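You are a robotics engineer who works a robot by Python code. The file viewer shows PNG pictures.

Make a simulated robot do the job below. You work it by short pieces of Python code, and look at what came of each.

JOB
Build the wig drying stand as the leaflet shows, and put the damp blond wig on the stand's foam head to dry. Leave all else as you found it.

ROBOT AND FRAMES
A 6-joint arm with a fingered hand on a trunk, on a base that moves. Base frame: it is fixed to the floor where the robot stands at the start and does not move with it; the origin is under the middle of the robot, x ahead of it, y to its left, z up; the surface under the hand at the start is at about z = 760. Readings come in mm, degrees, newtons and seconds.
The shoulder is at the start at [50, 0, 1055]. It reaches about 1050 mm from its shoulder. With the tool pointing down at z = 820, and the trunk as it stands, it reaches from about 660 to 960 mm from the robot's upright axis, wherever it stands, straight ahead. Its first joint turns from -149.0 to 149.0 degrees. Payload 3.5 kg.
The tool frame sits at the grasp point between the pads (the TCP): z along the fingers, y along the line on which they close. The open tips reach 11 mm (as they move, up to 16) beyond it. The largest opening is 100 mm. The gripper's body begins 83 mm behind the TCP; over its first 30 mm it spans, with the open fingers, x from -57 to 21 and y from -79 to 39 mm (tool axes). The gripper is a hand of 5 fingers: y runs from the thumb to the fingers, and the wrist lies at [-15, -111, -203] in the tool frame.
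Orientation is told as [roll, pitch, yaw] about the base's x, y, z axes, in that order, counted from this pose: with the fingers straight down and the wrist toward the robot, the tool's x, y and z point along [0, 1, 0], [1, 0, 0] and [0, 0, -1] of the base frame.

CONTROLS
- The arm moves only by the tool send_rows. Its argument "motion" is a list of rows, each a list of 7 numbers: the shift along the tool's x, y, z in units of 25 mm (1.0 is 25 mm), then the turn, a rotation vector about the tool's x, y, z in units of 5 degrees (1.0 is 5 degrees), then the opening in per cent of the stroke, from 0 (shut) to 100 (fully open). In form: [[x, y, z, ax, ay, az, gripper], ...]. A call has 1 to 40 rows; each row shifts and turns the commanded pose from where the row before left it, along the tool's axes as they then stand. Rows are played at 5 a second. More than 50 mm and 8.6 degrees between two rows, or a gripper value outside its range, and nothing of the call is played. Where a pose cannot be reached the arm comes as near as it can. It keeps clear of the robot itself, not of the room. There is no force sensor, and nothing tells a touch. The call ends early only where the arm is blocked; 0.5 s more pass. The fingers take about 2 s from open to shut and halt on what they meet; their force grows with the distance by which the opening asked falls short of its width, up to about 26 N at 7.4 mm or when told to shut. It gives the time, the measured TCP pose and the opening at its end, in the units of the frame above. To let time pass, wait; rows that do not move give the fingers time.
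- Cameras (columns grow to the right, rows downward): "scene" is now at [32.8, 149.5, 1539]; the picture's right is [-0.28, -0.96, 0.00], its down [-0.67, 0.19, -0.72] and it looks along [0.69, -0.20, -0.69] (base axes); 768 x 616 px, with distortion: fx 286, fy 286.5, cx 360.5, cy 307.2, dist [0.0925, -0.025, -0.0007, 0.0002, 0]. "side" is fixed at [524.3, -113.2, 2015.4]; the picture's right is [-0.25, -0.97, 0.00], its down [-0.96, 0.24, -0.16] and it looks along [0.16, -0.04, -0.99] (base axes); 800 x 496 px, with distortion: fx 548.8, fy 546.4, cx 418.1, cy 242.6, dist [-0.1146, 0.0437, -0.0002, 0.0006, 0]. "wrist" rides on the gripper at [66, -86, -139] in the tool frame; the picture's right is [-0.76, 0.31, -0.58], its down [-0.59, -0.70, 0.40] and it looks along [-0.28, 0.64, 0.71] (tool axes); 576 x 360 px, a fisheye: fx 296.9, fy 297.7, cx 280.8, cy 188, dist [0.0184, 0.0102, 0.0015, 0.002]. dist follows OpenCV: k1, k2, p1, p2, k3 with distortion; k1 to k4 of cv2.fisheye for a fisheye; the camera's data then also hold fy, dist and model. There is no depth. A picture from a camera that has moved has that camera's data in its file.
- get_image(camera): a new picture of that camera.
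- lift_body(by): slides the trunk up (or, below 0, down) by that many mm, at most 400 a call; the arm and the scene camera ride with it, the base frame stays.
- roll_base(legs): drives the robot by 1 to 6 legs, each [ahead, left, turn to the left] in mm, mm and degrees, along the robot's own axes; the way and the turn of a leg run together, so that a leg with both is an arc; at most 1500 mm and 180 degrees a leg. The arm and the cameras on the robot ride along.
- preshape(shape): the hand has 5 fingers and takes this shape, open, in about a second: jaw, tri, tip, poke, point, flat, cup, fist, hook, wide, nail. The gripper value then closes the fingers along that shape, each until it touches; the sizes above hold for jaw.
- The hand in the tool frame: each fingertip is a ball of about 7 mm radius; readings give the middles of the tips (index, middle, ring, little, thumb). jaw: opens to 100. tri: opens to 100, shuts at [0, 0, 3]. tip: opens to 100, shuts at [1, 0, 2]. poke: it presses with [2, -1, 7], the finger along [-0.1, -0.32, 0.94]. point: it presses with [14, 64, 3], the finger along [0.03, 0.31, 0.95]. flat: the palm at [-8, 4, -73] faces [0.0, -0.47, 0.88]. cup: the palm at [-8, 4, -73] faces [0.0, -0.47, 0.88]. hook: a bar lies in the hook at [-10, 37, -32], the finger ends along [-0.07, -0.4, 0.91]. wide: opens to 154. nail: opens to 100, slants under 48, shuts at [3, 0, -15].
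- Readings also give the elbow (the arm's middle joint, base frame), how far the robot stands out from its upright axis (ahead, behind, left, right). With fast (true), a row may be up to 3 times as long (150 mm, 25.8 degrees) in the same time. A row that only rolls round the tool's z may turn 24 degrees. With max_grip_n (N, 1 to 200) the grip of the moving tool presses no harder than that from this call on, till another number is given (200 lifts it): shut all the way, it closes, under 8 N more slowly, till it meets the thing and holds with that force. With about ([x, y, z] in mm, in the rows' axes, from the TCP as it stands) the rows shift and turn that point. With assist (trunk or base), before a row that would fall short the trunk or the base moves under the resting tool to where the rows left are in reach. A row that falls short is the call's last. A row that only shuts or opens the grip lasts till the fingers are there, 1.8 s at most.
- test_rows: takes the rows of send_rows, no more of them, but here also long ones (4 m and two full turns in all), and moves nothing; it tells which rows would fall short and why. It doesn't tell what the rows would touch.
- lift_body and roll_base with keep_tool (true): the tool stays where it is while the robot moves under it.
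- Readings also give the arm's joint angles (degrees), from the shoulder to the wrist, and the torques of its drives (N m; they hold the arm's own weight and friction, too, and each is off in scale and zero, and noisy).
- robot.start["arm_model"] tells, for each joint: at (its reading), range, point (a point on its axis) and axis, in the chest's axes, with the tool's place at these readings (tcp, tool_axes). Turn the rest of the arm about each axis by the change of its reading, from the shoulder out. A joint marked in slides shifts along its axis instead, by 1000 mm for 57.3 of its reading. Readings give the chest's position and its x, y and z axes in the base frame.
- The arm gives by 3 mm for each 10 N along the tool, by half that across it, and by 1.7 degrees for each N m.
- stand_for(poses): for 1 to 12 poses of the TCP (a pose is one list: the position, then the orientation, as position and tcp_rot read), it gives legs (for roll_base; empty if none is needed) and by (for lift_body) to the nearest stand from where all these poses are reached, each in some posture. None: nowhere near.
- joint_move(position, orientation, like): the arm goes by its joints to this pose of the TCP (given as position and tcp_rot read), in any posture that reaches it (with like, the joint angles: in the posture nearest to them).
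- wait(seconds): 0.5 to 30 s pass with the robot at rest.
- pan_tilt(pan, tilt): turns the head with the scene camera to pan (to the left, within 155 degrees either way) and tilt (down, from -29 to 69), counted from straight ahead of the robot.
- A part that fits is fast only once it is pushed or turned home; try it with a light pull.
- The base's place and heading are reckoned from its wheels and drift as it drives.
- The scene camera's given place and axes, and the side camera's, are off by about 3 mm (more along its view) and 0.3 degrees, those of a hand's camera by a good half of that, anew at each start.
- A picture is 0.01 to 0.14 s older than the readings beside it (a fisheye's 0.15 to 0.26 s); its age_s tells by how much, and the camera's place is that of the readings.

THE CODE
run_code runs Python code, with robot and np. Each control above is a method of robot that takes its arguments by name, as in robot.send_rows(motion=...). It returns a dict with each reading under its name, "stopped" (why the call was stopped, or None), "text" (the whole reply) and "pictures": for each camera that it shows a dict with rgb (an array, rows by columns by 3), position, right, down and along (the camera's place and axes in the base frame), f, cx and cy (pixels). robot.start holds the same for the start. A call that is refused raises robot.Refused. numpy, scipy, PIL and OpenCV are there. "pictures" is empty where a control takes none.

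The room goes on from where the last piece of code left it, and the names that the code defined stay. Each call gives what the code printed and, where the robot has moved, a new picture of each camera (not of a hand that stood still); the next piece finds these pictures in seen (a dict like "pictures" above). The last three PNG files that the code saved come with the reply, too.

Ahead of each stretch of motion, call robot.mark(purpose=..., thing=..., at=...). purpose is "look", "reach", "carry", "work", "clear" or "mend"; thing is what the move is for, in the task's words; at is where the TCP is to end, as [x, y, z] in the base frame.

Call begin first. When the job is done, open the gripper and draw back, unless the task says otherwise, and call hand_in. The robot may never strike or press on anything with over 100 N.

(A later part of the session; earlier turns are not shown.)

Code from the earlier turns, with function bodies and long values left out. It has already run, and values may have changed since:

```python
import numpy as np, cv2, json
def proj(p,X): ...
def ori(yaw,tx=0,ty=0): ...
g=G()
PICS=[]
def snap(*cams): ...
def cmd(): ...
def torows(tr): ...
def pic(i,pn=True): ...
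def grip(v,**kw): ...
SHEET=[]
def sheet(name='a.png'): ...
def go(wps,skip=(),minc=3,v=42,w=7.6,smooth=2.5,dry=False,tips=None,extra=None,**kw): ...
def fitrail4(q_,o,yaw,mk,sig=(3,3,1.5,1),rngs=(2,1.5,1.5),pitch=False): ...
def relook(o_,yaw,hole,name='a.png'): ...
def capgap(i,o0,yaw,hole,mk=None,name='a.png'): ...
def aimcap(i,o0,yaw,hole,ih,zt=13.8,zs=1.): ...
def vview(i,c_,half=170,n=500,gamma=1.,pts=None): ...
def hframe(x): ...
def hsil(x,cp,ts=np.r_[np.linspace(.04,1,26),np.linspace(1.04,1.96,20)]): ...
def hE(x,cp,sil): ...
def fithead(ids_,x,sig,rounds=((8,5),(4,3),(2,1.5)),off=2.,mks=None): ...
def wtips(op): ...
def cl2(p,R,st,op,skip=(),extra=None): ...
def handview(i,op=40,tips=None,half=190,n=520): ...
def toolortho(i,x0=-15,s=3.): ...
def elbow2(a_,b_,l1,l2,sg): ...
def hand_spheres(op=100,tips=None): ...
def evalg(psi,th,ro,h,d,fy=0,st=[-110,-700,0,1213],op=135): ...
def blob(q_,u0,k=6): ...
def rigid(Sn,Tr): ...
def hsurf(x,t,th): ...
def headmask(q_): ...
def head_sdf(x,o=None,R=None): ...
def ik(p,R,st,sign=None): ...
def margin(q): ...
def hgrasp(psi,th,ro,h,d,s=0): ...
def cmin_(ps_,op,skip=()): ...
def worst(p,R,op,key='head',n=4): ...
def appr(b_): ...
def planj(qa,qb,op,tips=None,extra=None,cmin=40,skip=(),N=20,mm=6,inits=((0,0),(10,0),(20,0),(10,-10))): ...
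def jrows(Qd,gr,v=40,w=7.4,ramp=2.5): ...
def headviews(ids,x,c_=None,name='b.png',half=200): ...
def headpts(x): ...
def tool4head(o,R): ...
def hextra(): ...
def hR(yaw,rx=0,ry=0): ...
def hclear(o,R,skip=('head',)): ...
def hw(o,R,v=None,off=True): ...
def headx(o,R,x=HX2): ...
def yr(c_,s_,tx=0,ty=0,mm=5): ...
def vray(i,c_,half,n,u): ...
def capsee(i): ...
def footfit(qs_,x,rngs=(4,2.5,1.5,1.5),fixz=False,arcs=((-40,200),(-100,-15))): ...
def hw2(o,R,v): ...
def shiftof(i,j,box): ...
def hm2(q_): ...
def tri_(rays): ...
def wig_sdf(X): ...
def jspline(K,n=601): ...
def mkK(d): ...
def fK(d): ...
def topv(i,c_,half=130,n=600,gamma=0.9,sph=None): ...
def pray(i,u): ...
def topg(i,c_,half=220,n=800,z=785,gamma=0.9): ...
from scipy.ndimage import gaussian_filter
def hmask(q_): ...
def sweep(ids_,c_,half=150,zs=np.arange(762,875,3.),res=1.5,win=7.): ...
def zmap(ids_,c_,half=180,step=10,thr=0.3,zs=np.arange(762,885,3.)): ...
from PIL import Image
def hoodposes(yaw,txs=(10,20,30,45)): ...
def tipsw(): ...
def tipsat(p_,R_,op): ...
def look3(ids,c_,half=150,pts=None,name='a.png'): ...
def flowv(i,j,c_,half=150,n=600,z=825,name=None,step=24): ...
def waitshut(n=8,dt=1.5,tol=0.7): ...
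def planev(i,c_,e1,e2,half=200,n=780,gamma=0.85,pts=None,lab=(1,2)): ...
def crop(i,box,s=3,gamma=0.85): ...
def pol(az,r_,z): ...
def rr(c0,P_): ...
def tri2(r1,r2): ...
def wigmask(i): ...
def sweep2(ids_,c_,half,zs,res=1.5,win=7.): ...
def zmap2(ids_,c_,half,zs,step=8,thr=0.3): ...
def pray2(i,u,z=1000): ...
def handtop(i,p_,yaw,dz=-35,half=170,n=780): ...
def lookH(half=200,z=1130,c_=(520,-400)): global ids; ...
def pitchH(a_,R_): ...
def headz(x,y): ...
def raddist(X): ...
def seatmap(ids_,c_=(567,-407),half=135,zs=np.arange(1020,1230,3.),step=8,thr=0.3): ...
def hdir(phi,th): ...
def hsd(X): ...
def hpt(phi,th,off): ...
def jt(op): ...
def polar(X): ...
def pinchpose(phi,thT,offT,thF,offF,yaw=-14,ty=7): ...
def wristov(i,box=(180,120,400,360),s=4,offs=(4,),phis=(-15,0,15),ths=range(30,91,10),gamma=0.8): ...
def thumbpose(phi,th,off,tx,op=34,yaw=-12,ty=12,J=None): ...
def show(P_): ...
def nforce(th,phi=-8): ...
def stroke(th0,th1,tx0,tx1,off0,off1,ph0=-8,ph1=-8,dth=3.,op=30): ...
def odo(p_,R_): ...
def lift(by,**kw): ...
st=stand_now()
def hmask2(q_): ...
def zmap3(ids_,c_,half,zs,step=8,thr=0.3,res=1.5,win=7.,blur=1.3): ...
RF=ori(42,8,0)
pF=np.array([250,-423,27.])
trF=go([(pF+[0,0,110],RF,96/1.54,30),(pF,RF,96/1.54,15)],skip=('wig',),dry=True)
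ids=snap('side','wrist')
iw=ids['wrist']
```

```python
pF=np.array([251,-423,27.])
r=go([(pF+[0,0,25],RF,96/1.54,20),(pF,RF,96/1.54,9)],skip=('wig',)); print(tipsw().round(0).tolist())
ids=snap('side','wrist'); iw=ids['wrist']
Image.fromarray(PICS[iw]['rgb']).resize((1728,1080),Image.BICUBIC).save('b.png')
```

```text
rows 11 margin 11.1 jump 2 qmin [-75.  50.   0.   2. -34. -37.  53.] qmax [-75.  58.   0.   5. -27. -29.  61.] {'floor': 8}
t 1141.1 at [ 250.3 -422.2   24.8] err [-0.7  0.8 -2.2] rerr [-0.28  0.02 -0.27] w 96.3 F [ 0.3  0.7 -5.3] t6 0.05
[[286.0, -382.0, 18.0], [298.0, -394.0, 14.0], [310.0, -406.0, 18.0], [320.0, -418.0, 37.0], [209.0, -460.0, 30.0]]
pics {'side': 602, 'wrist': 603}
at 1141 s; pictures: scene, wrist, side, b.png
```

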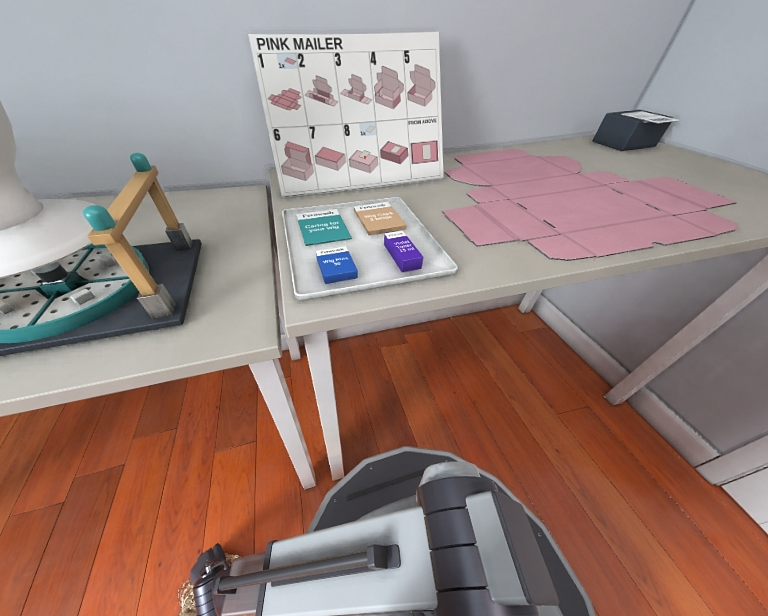

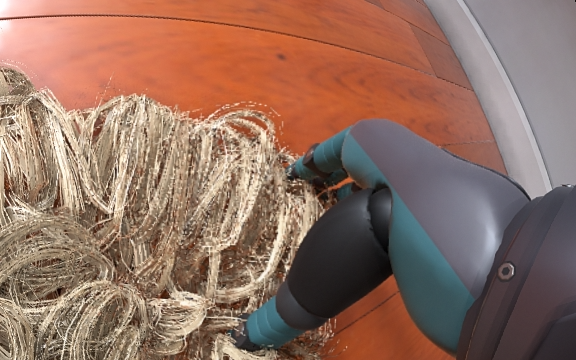

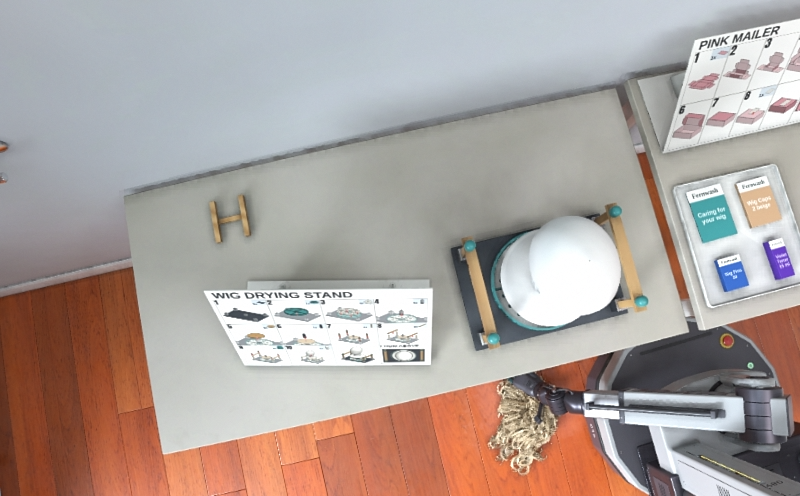

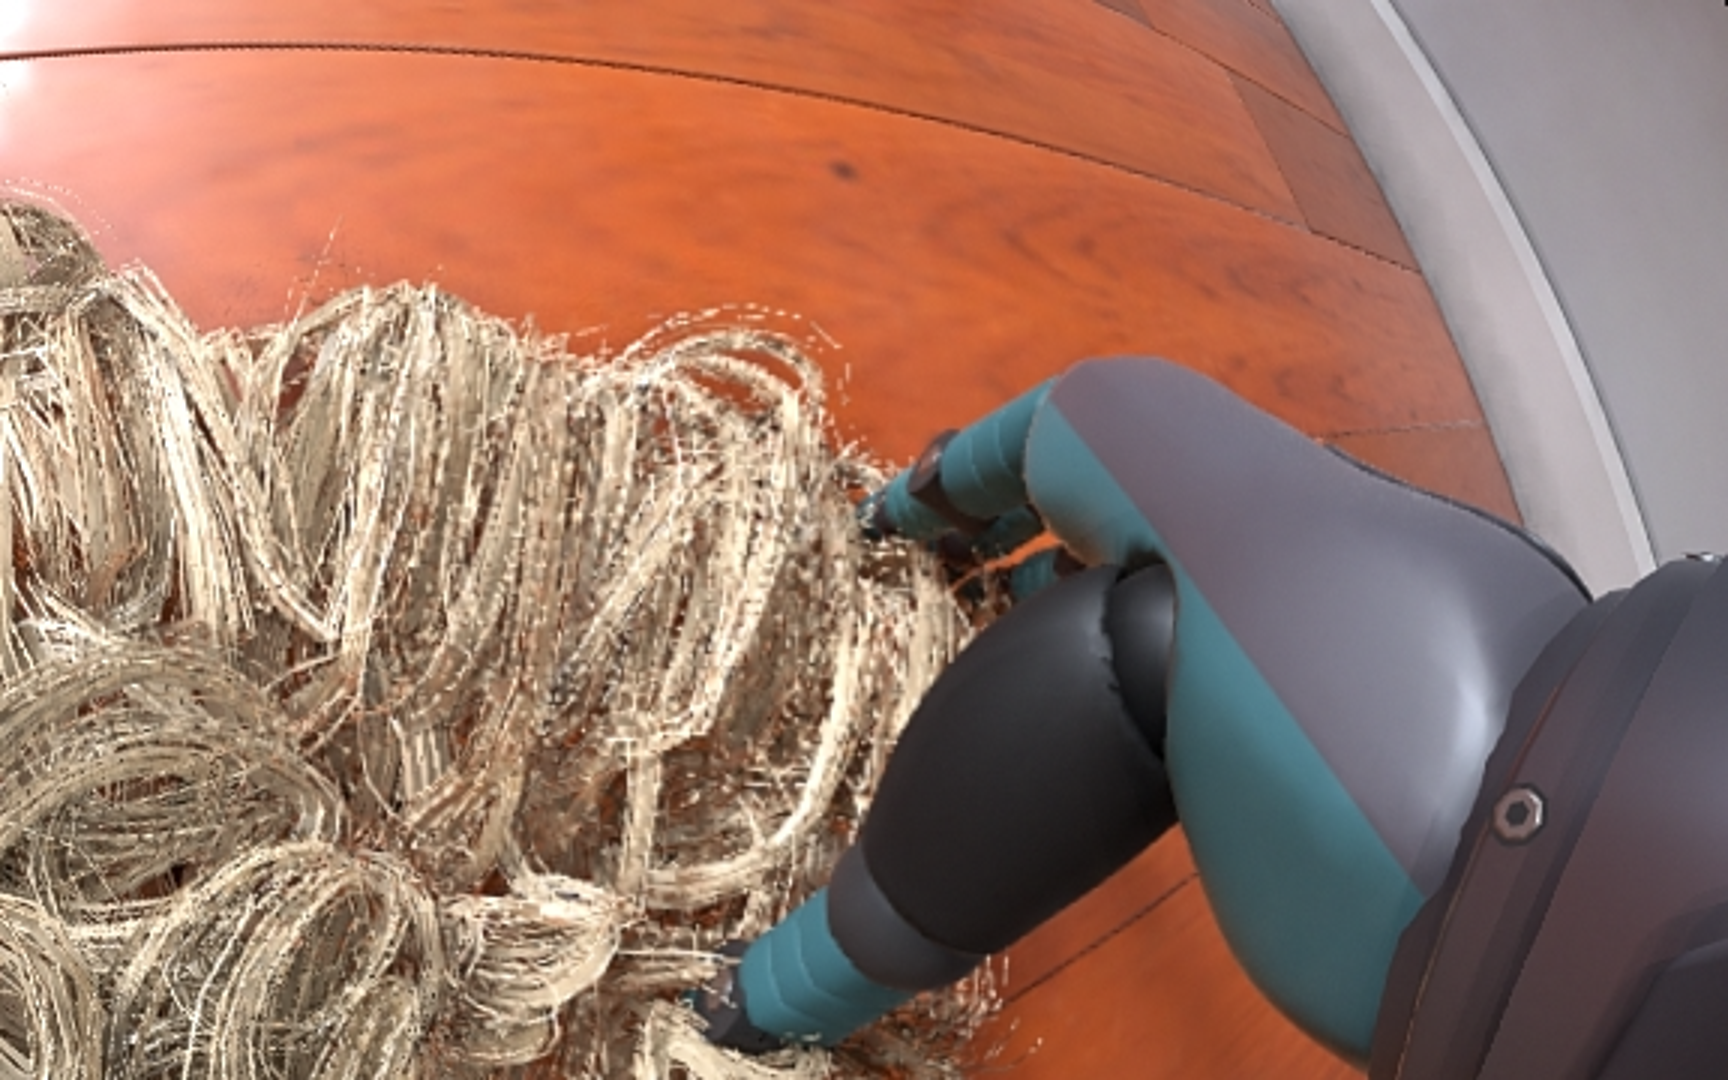

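```python
import io,contextlib
with contextlib.redirect_stdout(io.StringIO()): Z,Cf,t=zmap3((597,599,601),(220,-420),105,np.arange(0,120,2.),step=7,thr=0.25,blur=1.0,win=6.,res=1.2)
from scipy.ndimage import median_filter
Zs=gaussian_filter(median_filter(Z,13),3); n=700; Zs=cv2.resize(Zs,(n,n)); tt=np.linspace(105,-105,n); Xg,Yg=np.meshgrid(tt,tt,indexing='ij'); P_=np.stack([220+Xg,-420+Yg,Zs],-1).reshape(-1,3)
def ortho(i):
    q_=pic(i); u=proj(q_,P_).reshape(n,n,2).astype(np.float32); im=cv2.remap(q_['rgb'],u[...,0],u[...,1],cv2.INTER_CUBIC)
    for t_ in tipsw(): cv2.circle(im,(int((105-(t_[1]+420))/210*n),int((105-(t_[0]-220))/210*n)),4,(255,0,255),-1)
    return im
SHEET.clear(); SHEET.extend([ortho(601),ortho(603)]); sheet('a.png')
```

```text
at 1141 s; pictures: a.png
```

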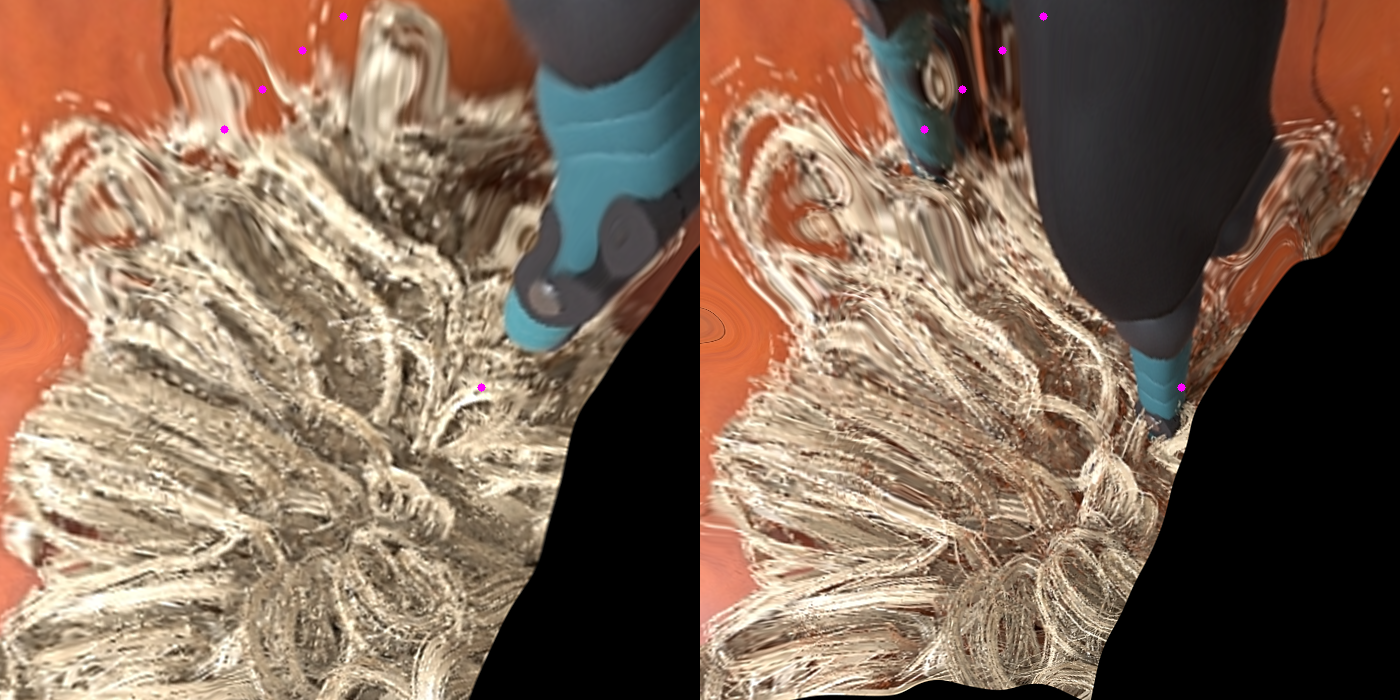

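```python
r=grip(0); r=waitshut(dt=2.0,n=5)
ids=snap('side','wrist'); iw=ids['wrist']; print(tipsw().round(0).tolist())
Image.fromarray(PICS[iw]['rgb']).resize((1728,1080),Image.BICUBIC).save('b.png')
SHEET.clear(); SHEET.append(topg(602,(170,-400),200,780,z=50,gamma=1.1)); SHEET.append(topg(ids['side'],(170,-400),200,780,z=50,gamma=1.1)); sheet('a.png')
```

```text
t 1141.8 at [ 250.4 -422.1   25. ] err [-0.6  0.9 -2. ] rerr [-0.28  0.02 -0.27] w 85.4 F [ 0.8  1.9 -8. ] t6 0.01
  tips [[6.3, 52.7, 1.0], [-10.9, 49.4, 3.9], [-27.0, 49.6, 1.2], [-43.1, 46.5, -17.9], [0.6, -48.6, 3.1]]
1143.8 59.9 [[6.5, 57.6, -1.3], [-10.8, 20.4, 4.0], [-26.8, 21.9, 1.1], [-43.2, 37.4, -13.4], [0.1, -34.6, 2.7]]
1146.2 23.2 [[6.5, 57.6, -1.3], [-10.6, 1.1, 4.7], [-27.3, -0.8, -0.1], [-43.2, 5.4, -12.3], [1.8, -11.9, 4.6]]
1148.2 3.2 [[7.1, 29.9, 3.9], [-11.7, -1.4, 3.5], [-27.0, 11.0, 0.1], [-41.8, 20.8, -11.2], [2.6, 2.6, 2.2]]
pics {'side': 604, 'wrist': 605}
[[267.0, -398.0, 17.0], [257.0, -432.0, 22.0], [277.0, -435.0, 23.0], [295.0, -439.0, 33.0], [250.0, -419.0, 22.0]]
at 1148 s; pictures: scene, wrist, side, b.png, a.png
```

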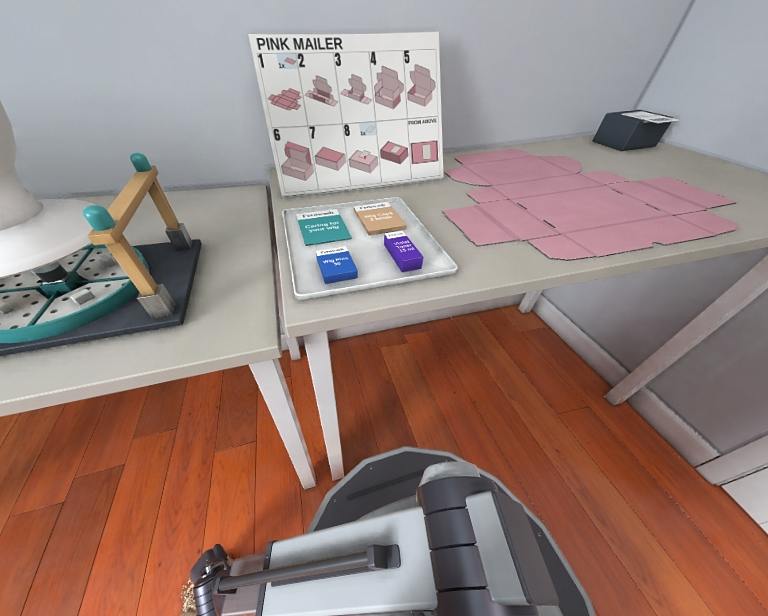

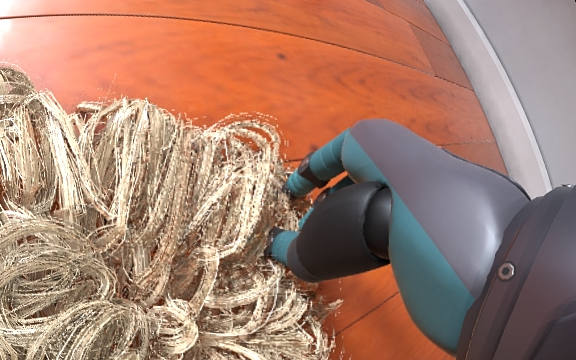

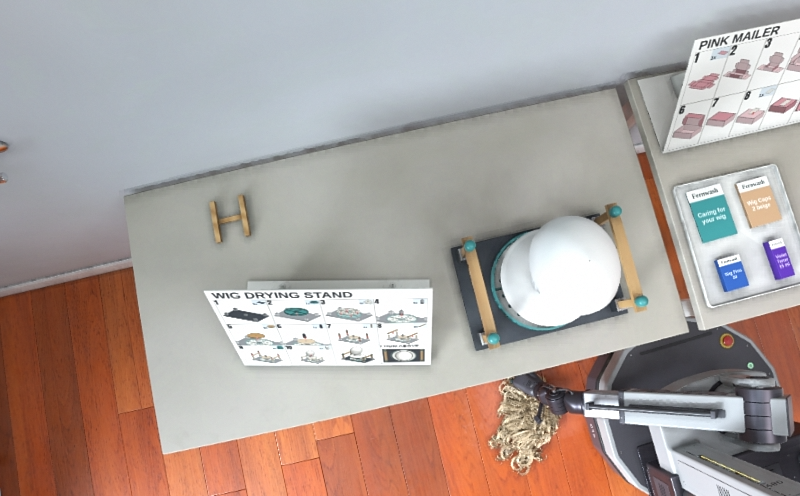

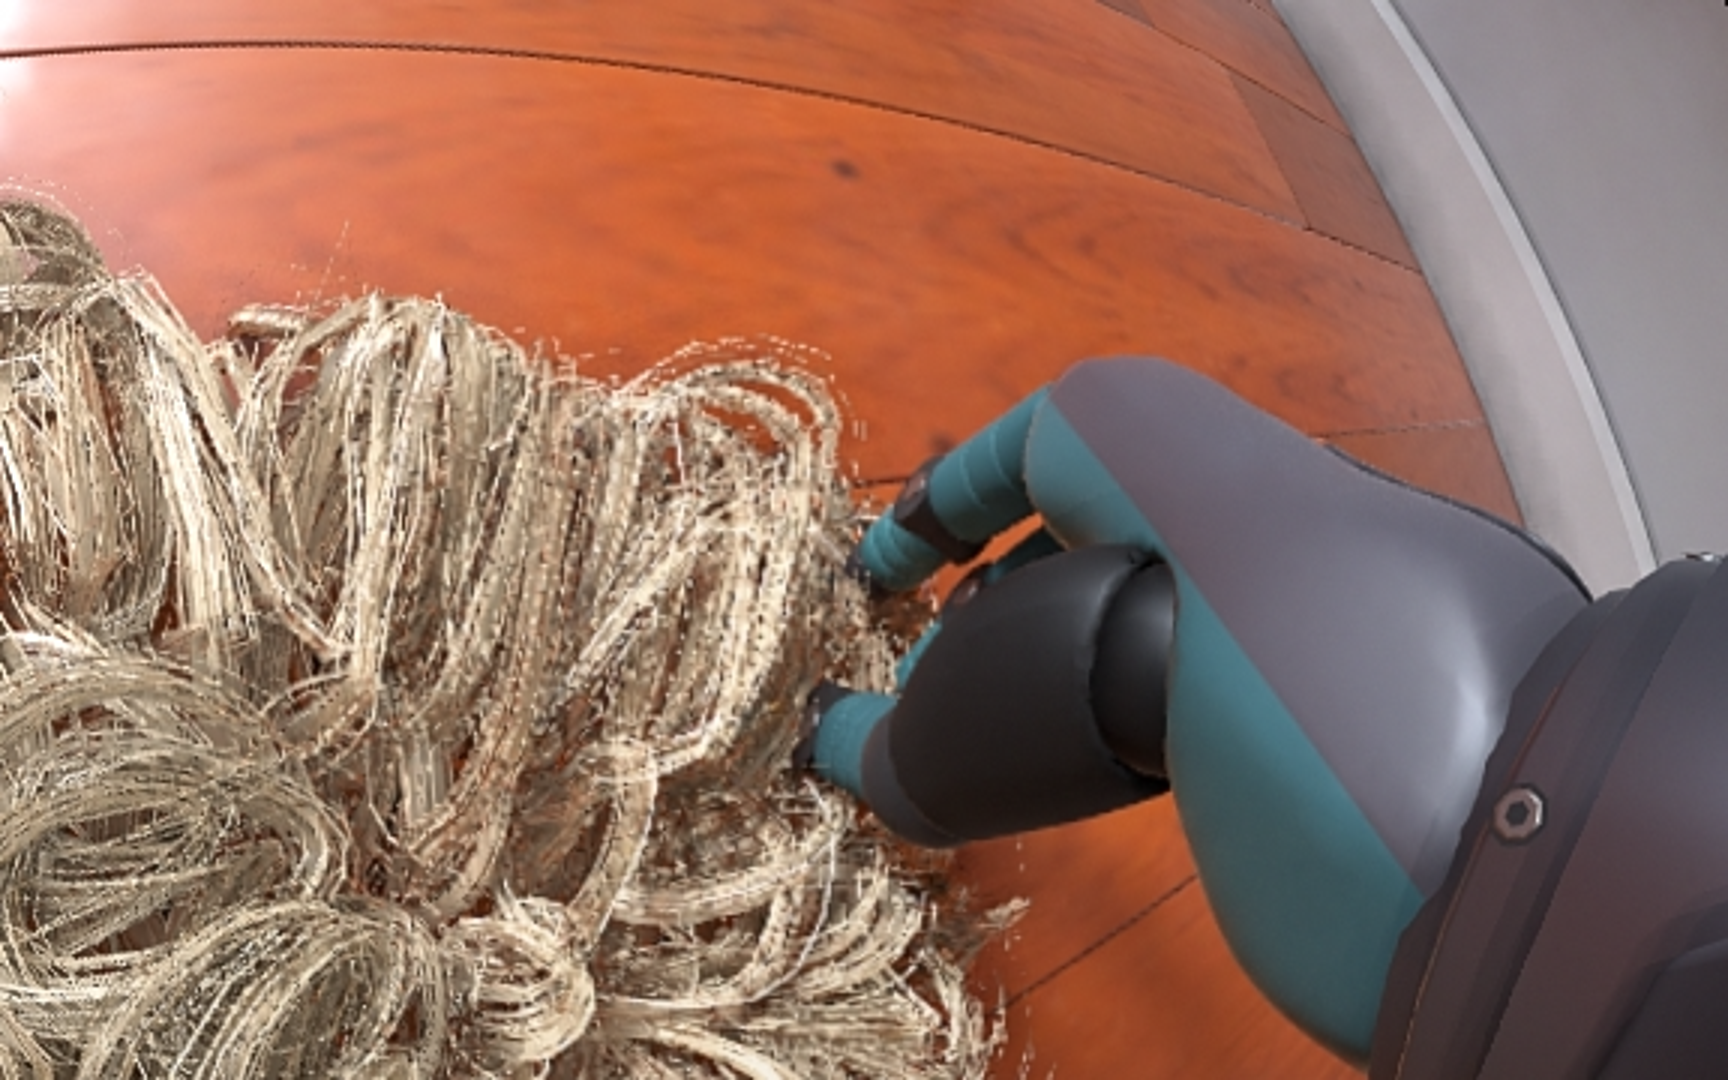

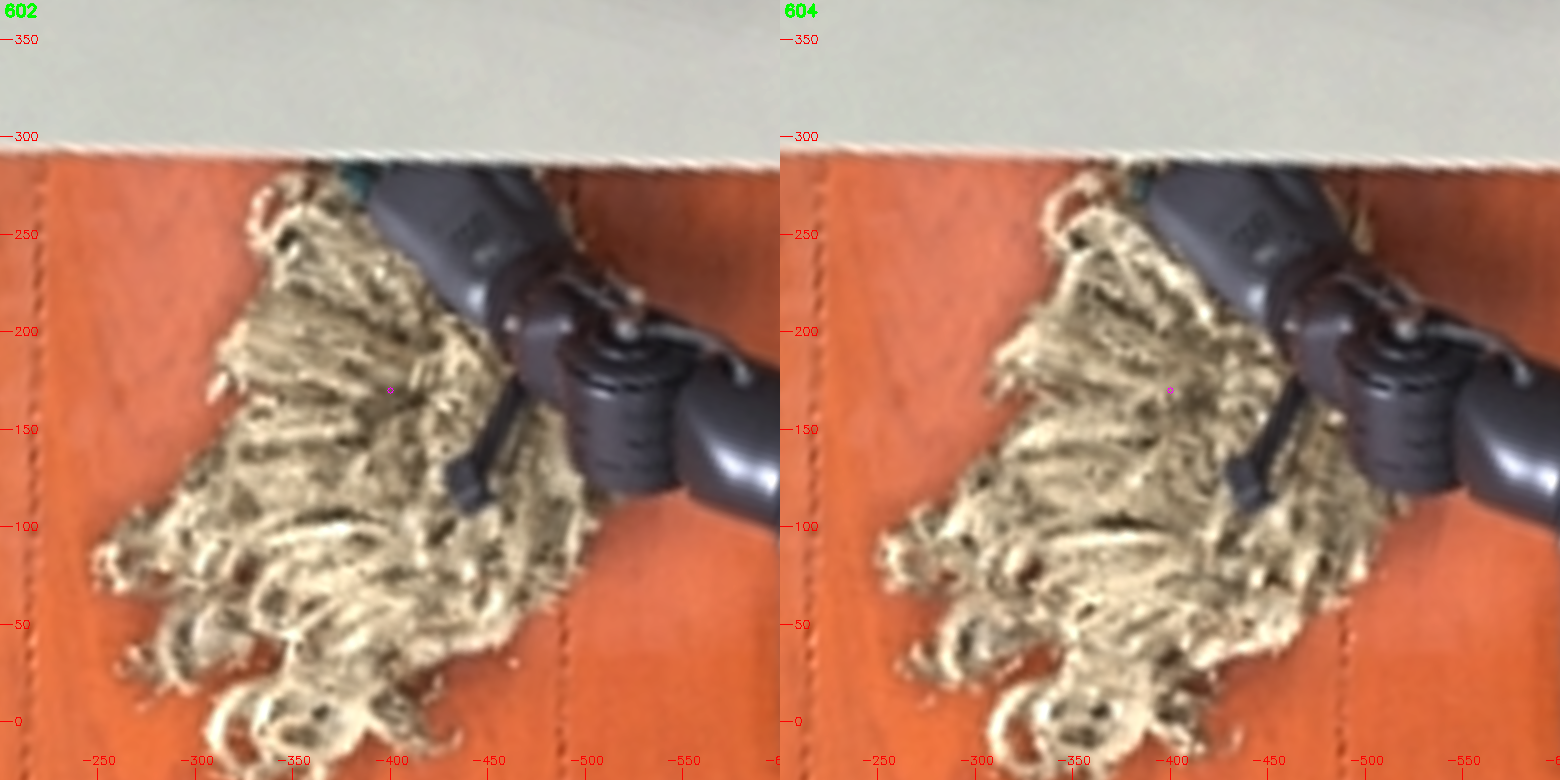

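```python
r=robot.wait(seconds=1.5); g.last=r; print(r['time_s'],r['gripper_width'],r['fingertips'])
ids=snap('side','wrist'); iw=ids['wrist']; print(tipsw().round(0).tolist())
Image.fromarray(crop(iw,(150,90,400,360),4,1.1)).save('b.png')
```

```text
1149.7 0.0 [[6.5, 11.4, 2.5], [-11.7, -1.4, 3.5], [-27.2, 0.6, 0.5], [-42.5, 26.3, -11.3], [2.1, 0.5, 3.3]]
pics {'side': 606, 'wrist': 607}
[[254.0, -410.0, 21.0], [257.0, -432.0, 22.0], [269.0, -442.0, 25.0], [299.0, -435.0, 33.0], [249.0, -421.0, 22.0]]
at 1150 s; pictures: scene, wrist, side, b.png
```

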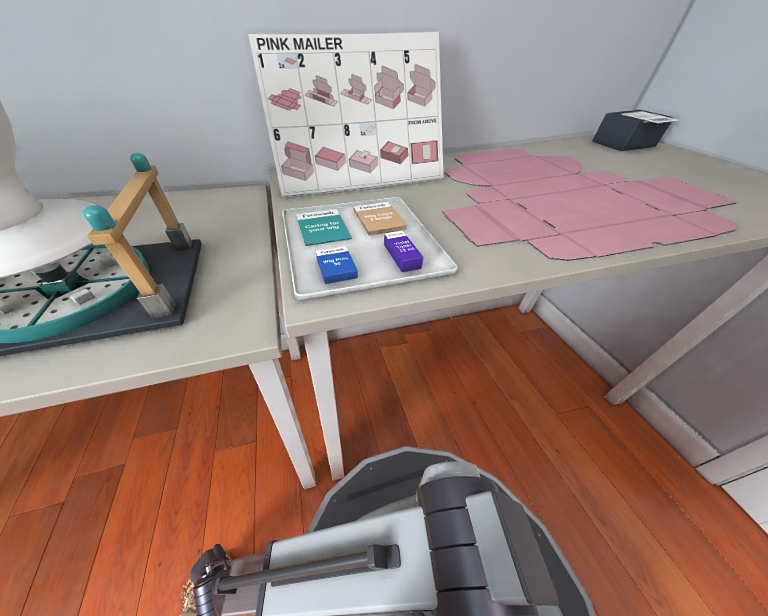

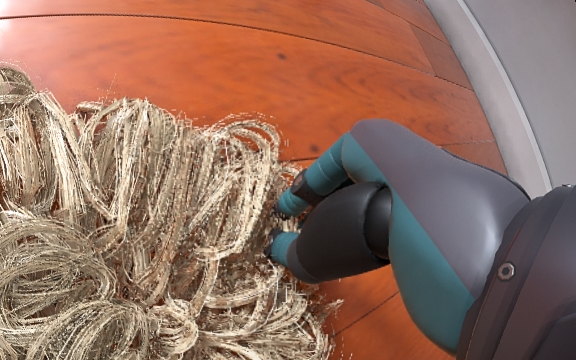

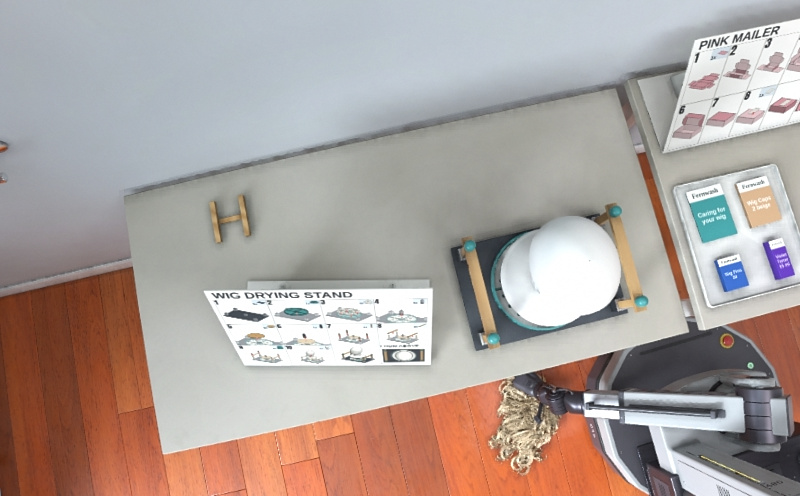

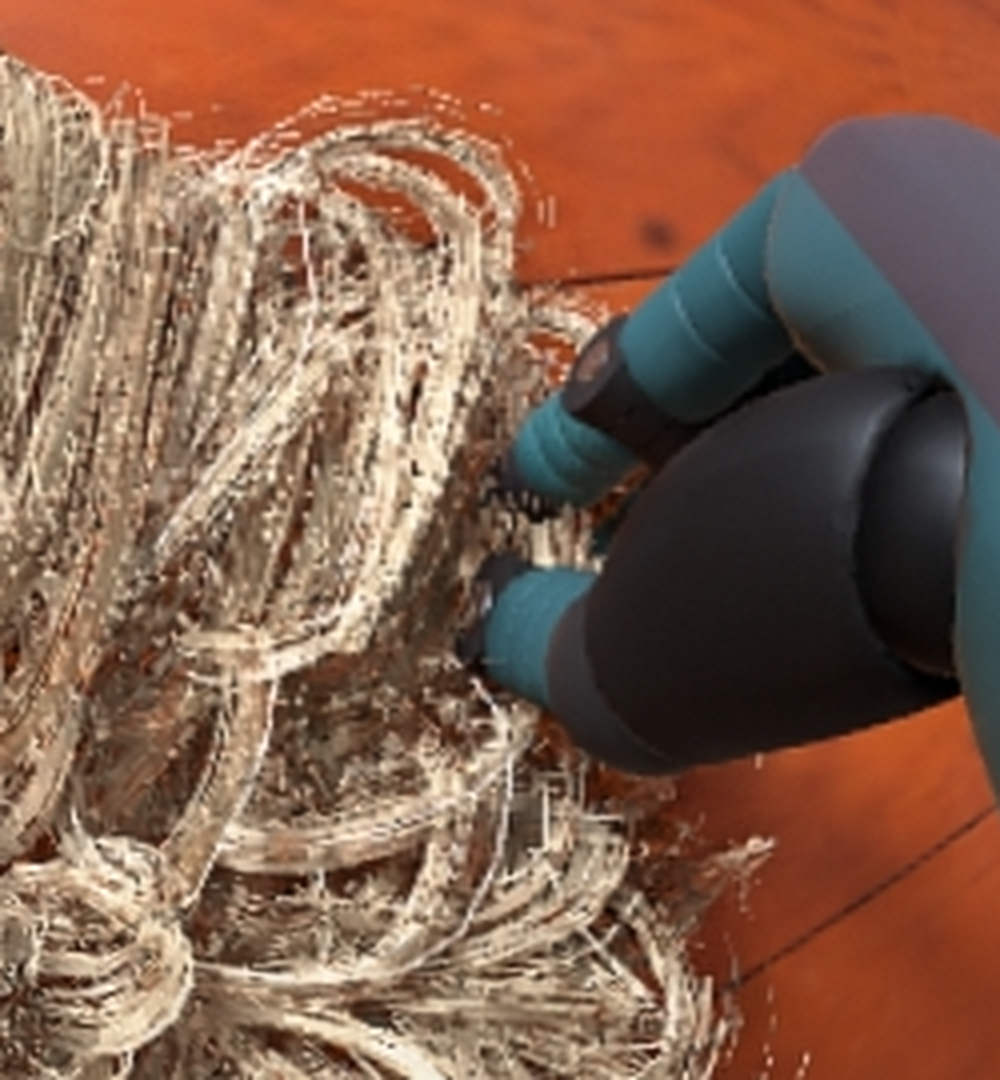

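```python
RF2=ori(132,0,0); pF2=np.array([232,-452,16.])
p_,R_=cmd()
W_=[(p_+[0,0,45],ori(50,8,0),25/1.54,18),(pF2+[0,0,85],RF2,66/1.54,18)]
tr=go(W_+[(pF2,RF2,66/1.54,15)],skip=('wig',),dry=True)
print(robot.test_rows(motion=torows(tr))['text'][:600])
for az,r_,z,ty in ((180,190,1210,0),(180,90,1180,5),(0,0,1175,15),(0,85,1125,30),(0,100,1090,35)):
    s_=[st[0],st[1],st[2],1212]; print(az,r_,[round(margin(ik(pol(az,r_,z),ori(yw,tx,ty),s_)[0])) for yw,tx in ((90,0),(90,15),(75,0),(110,0))])
```

```text
rows 23 margin 10.6 jump 20 qmin [ -75.   49.    0.    2.  -33.  -52. -107.] qmax [-59.  55.   0.   7.  50. -21.  60.] {'floor': 4}
every row is in reach
fingertips at the last pose, as now bent (base frame): [[226.0, -467.0, 12.0], [248.0, -465.0, 12.0], [258.0, -452.0, 15.0], [252.0, -423.0, 26.0], [237.0, -472.0, 12.0]]
180 190 [17, 21, 12, 11]
180 90 [30, 22, 31, 2]
0 0 [21, 17, 34, -6]
0 85 [10, 1, 23, -12]
0 100 [2, -6, 17, -15]
at 1150 s; pictures: scene, wrist, side
```

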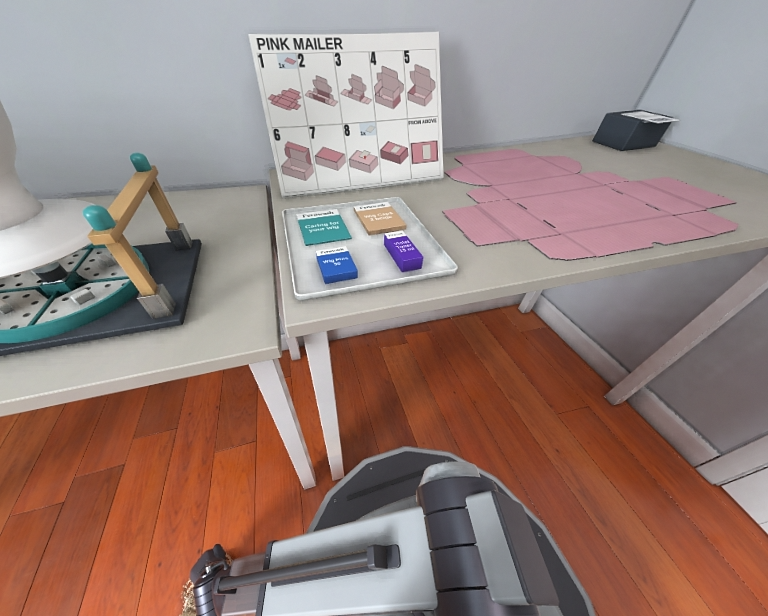

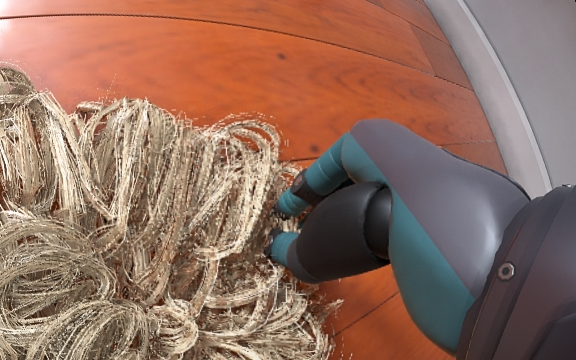

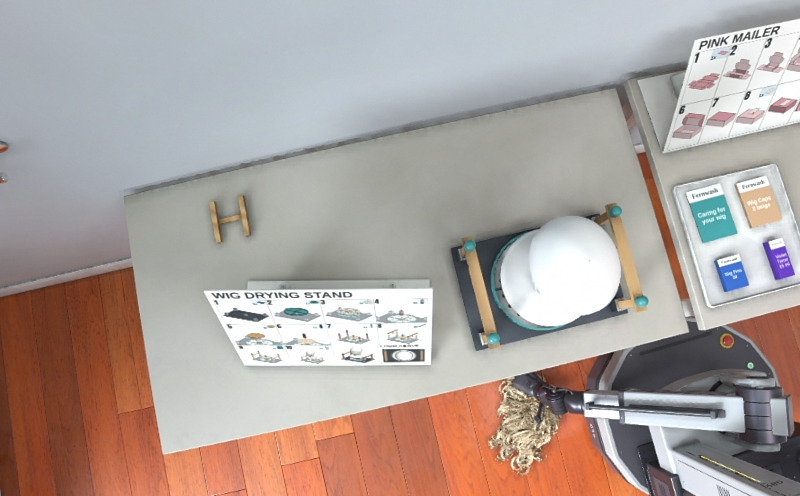

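```python
robot.mark(purpose='mend',thing='wig',at=[232,-452,16])
r=go(W_,skip=('wig',)); print(tipsw().round(0).tolist())
ids=snap('side','wrist'); iw=ids['wrist']
Image.fromarray(PICS[iw]['rgb']).resize((1728,1080),Image.BICUBIC).save('b.png')
SHEET.clear(); SHEET.append(topg(ids['side'],(190,-420),150,780,z=40,gamma=1.1)); SHEET.append(planev(iw,(190,-420,40),(0,-1,0),(1,0,0),150,780,1.2,pts=tipsat(pF2,RF2,66),lab=(1,0))); sheet('a.png')
```

```text
rows 17 margin 12.0 jump 20 qmin [ -75.   50.    0.    2.  -33.  -52. -100.] qmax [-59.  55.   0.   5.  46. -22.  59.] {'floor': 18}
t 1153.5 at [ 230.  -449.6  100.5] err [-2.   2.4 -0.5] rerr [-0.08 -0.21 -0.2 ] w 65.0 F [-0.9  0.6 -3. ] t6 0.03
[[199.0, -423.0, 97.0], [212.0, -412.0, 97.0], [224.0, -401.0, 100.0], [235.0, -391.0, 115.0], [257.0, -480.0, 98.0]]
pics {'side': 608, 'wrist': 609}
at 1154 s; pictures: scene, wrist, side, b.png, a.png
```

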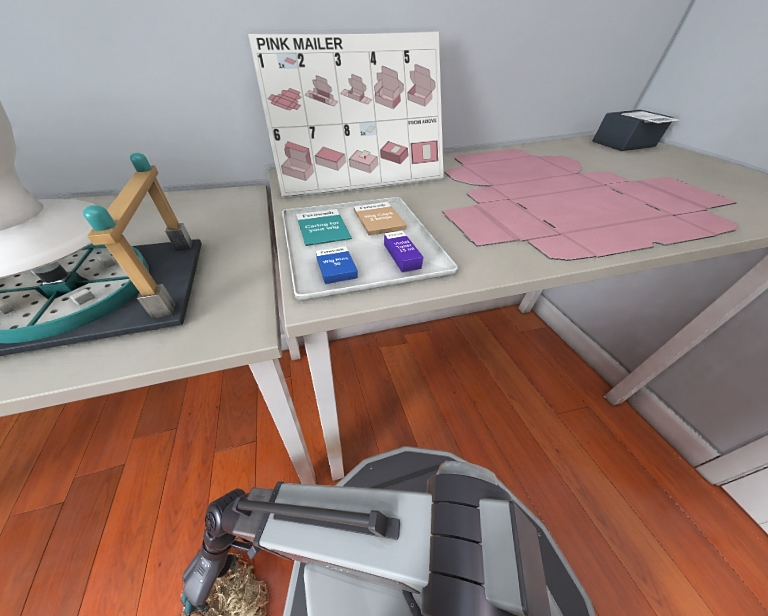

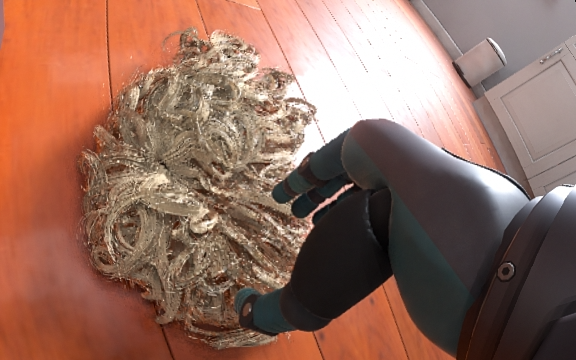

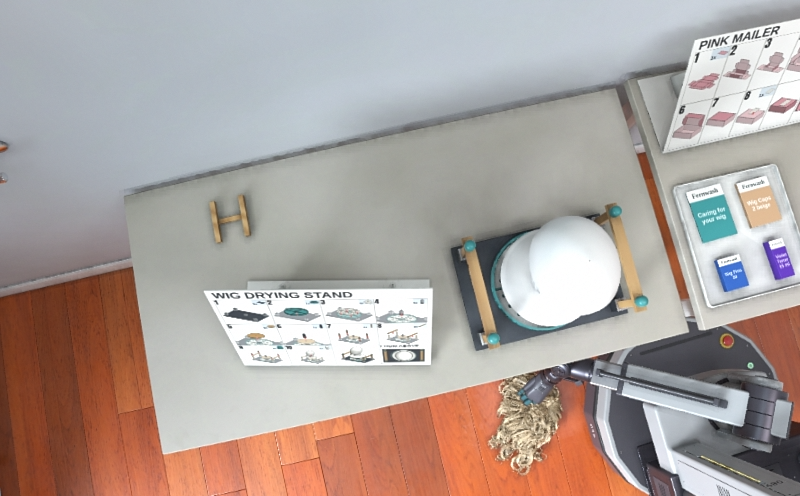

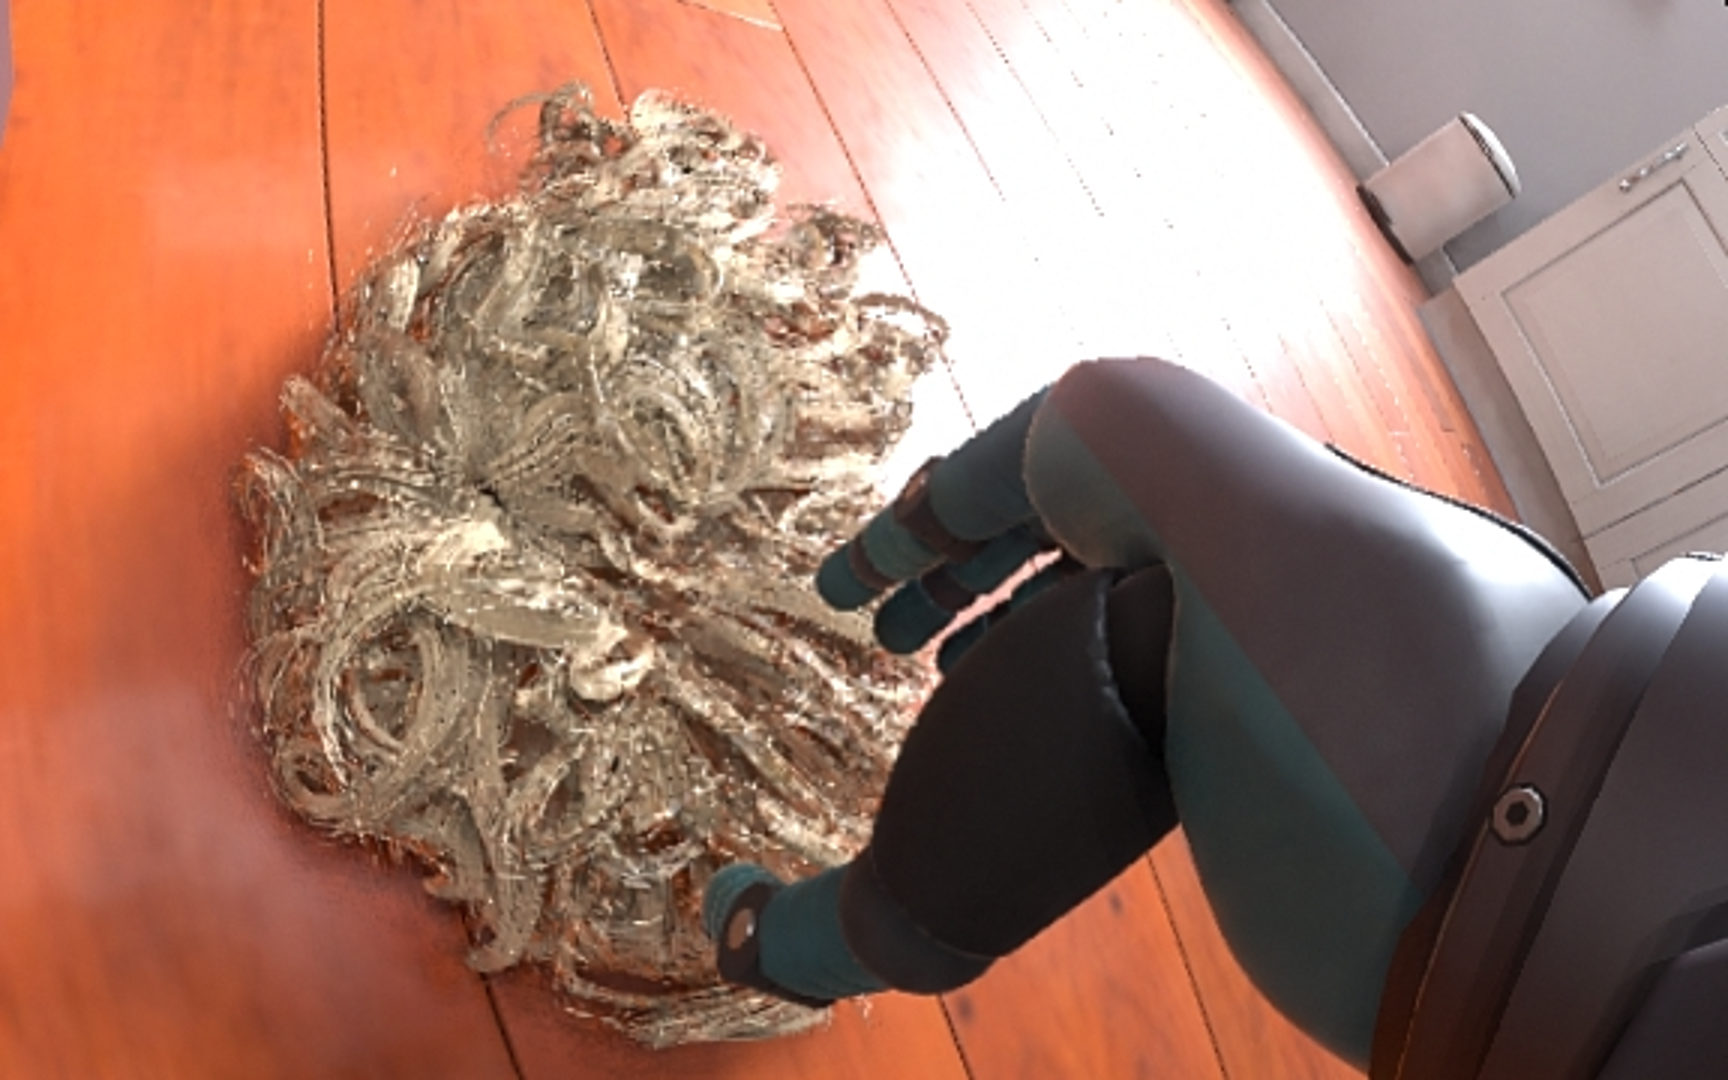

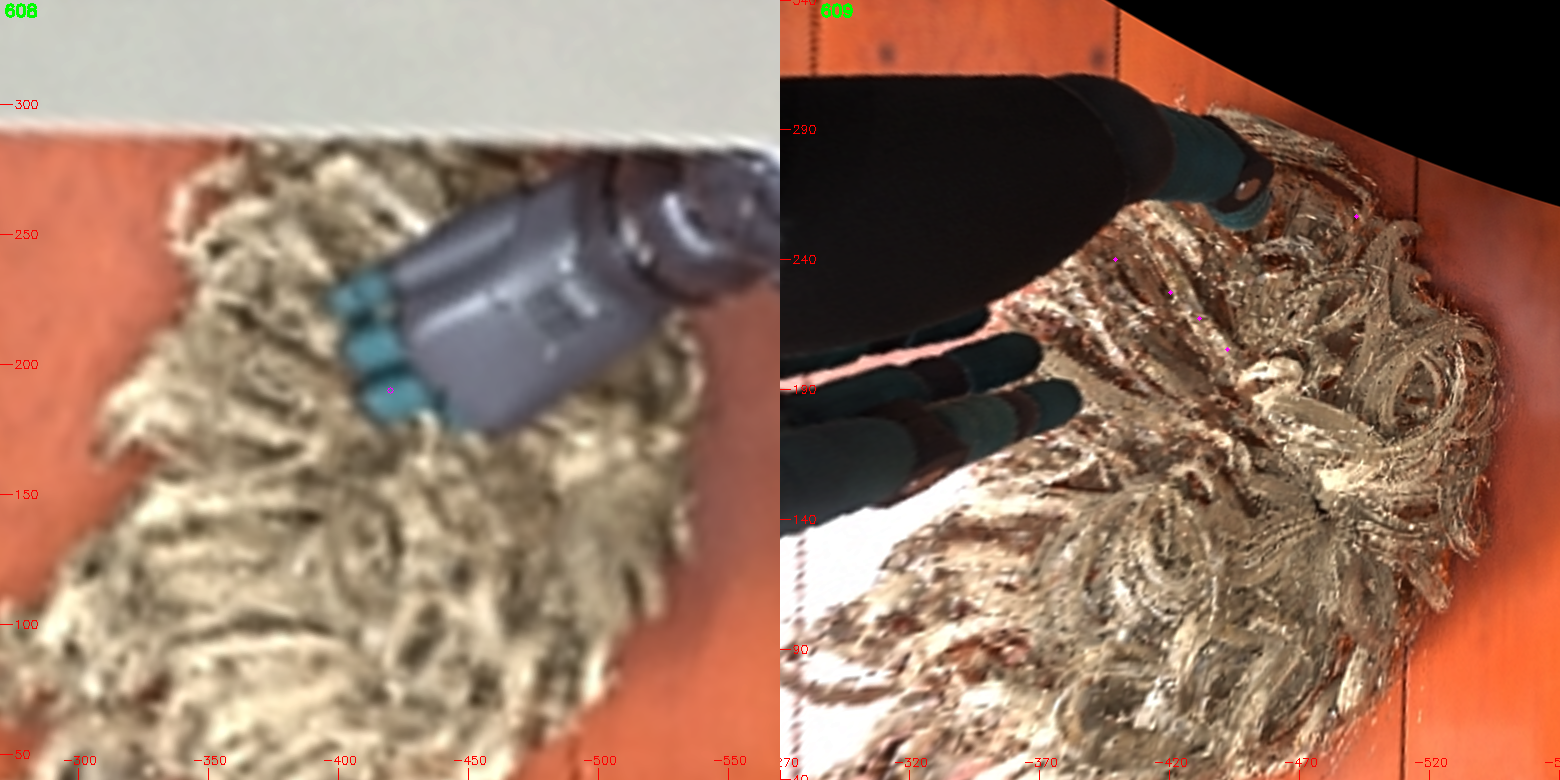

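```python
RF2=ori(132,-4,0); pF2=np.array([240,-462,17.5]); print(tipsat(pF2,RF2,66).tolist())
r=go([(pF2+[0,0,35],RF2,66/1.54,18),(pF2,RF2,66/1.54,8)],skip=('wig',),minc=0); print(tipsw().round(0).tolist(),r['fingertips'])
ids=snap('side','wrist'); iw=ids['wrist']
Image.fromarray(PICS[iw]['rgb']).resize((1728,1080),Image.BICUBIC).save('b.png')
```

```text
[[209.0, -438.0, 20.0], [222.0, -424.0, 16.0], [234.0, -414.0, 20.0], [249.0, -408.0, 40.0], [267.0, -493.0, 11.0]]
rows 11 margin 9.6 jump 3 qmin [ -59.   48.    0.    4.   47.  -52. -113.] qmax [ -56.   55.    0.    6.   55.  -51. -101.] {'floor': 4, 'legs': 68}
t 1155.8 at [ 237.9 -459.1   17.2] err [-2.1  2.9 -0.3] rerr [-0.07  0.07 -0.19] w 65.4 F [-1.6  0.9 -2.5] t6 -0.07
[[207.0, -433.0, 17.0], [219.0, -422.0, 16.0], [232.0, -410.0, 20.0], [244.0, -401.0, 35.0], [265.0, -489.0, 11.0]] [[5.3, 40.2, 3.5], [-11.1, 40.1, 3.8], [-28.2, 40.6, 0.3], [-43.0, 40.1, -14.9], [-0.3, -40.8, 3.1]]
pics {'side': 610, 'wrist': 611}
at 1156 s; pictures: scene, wrist, side, b.png
```

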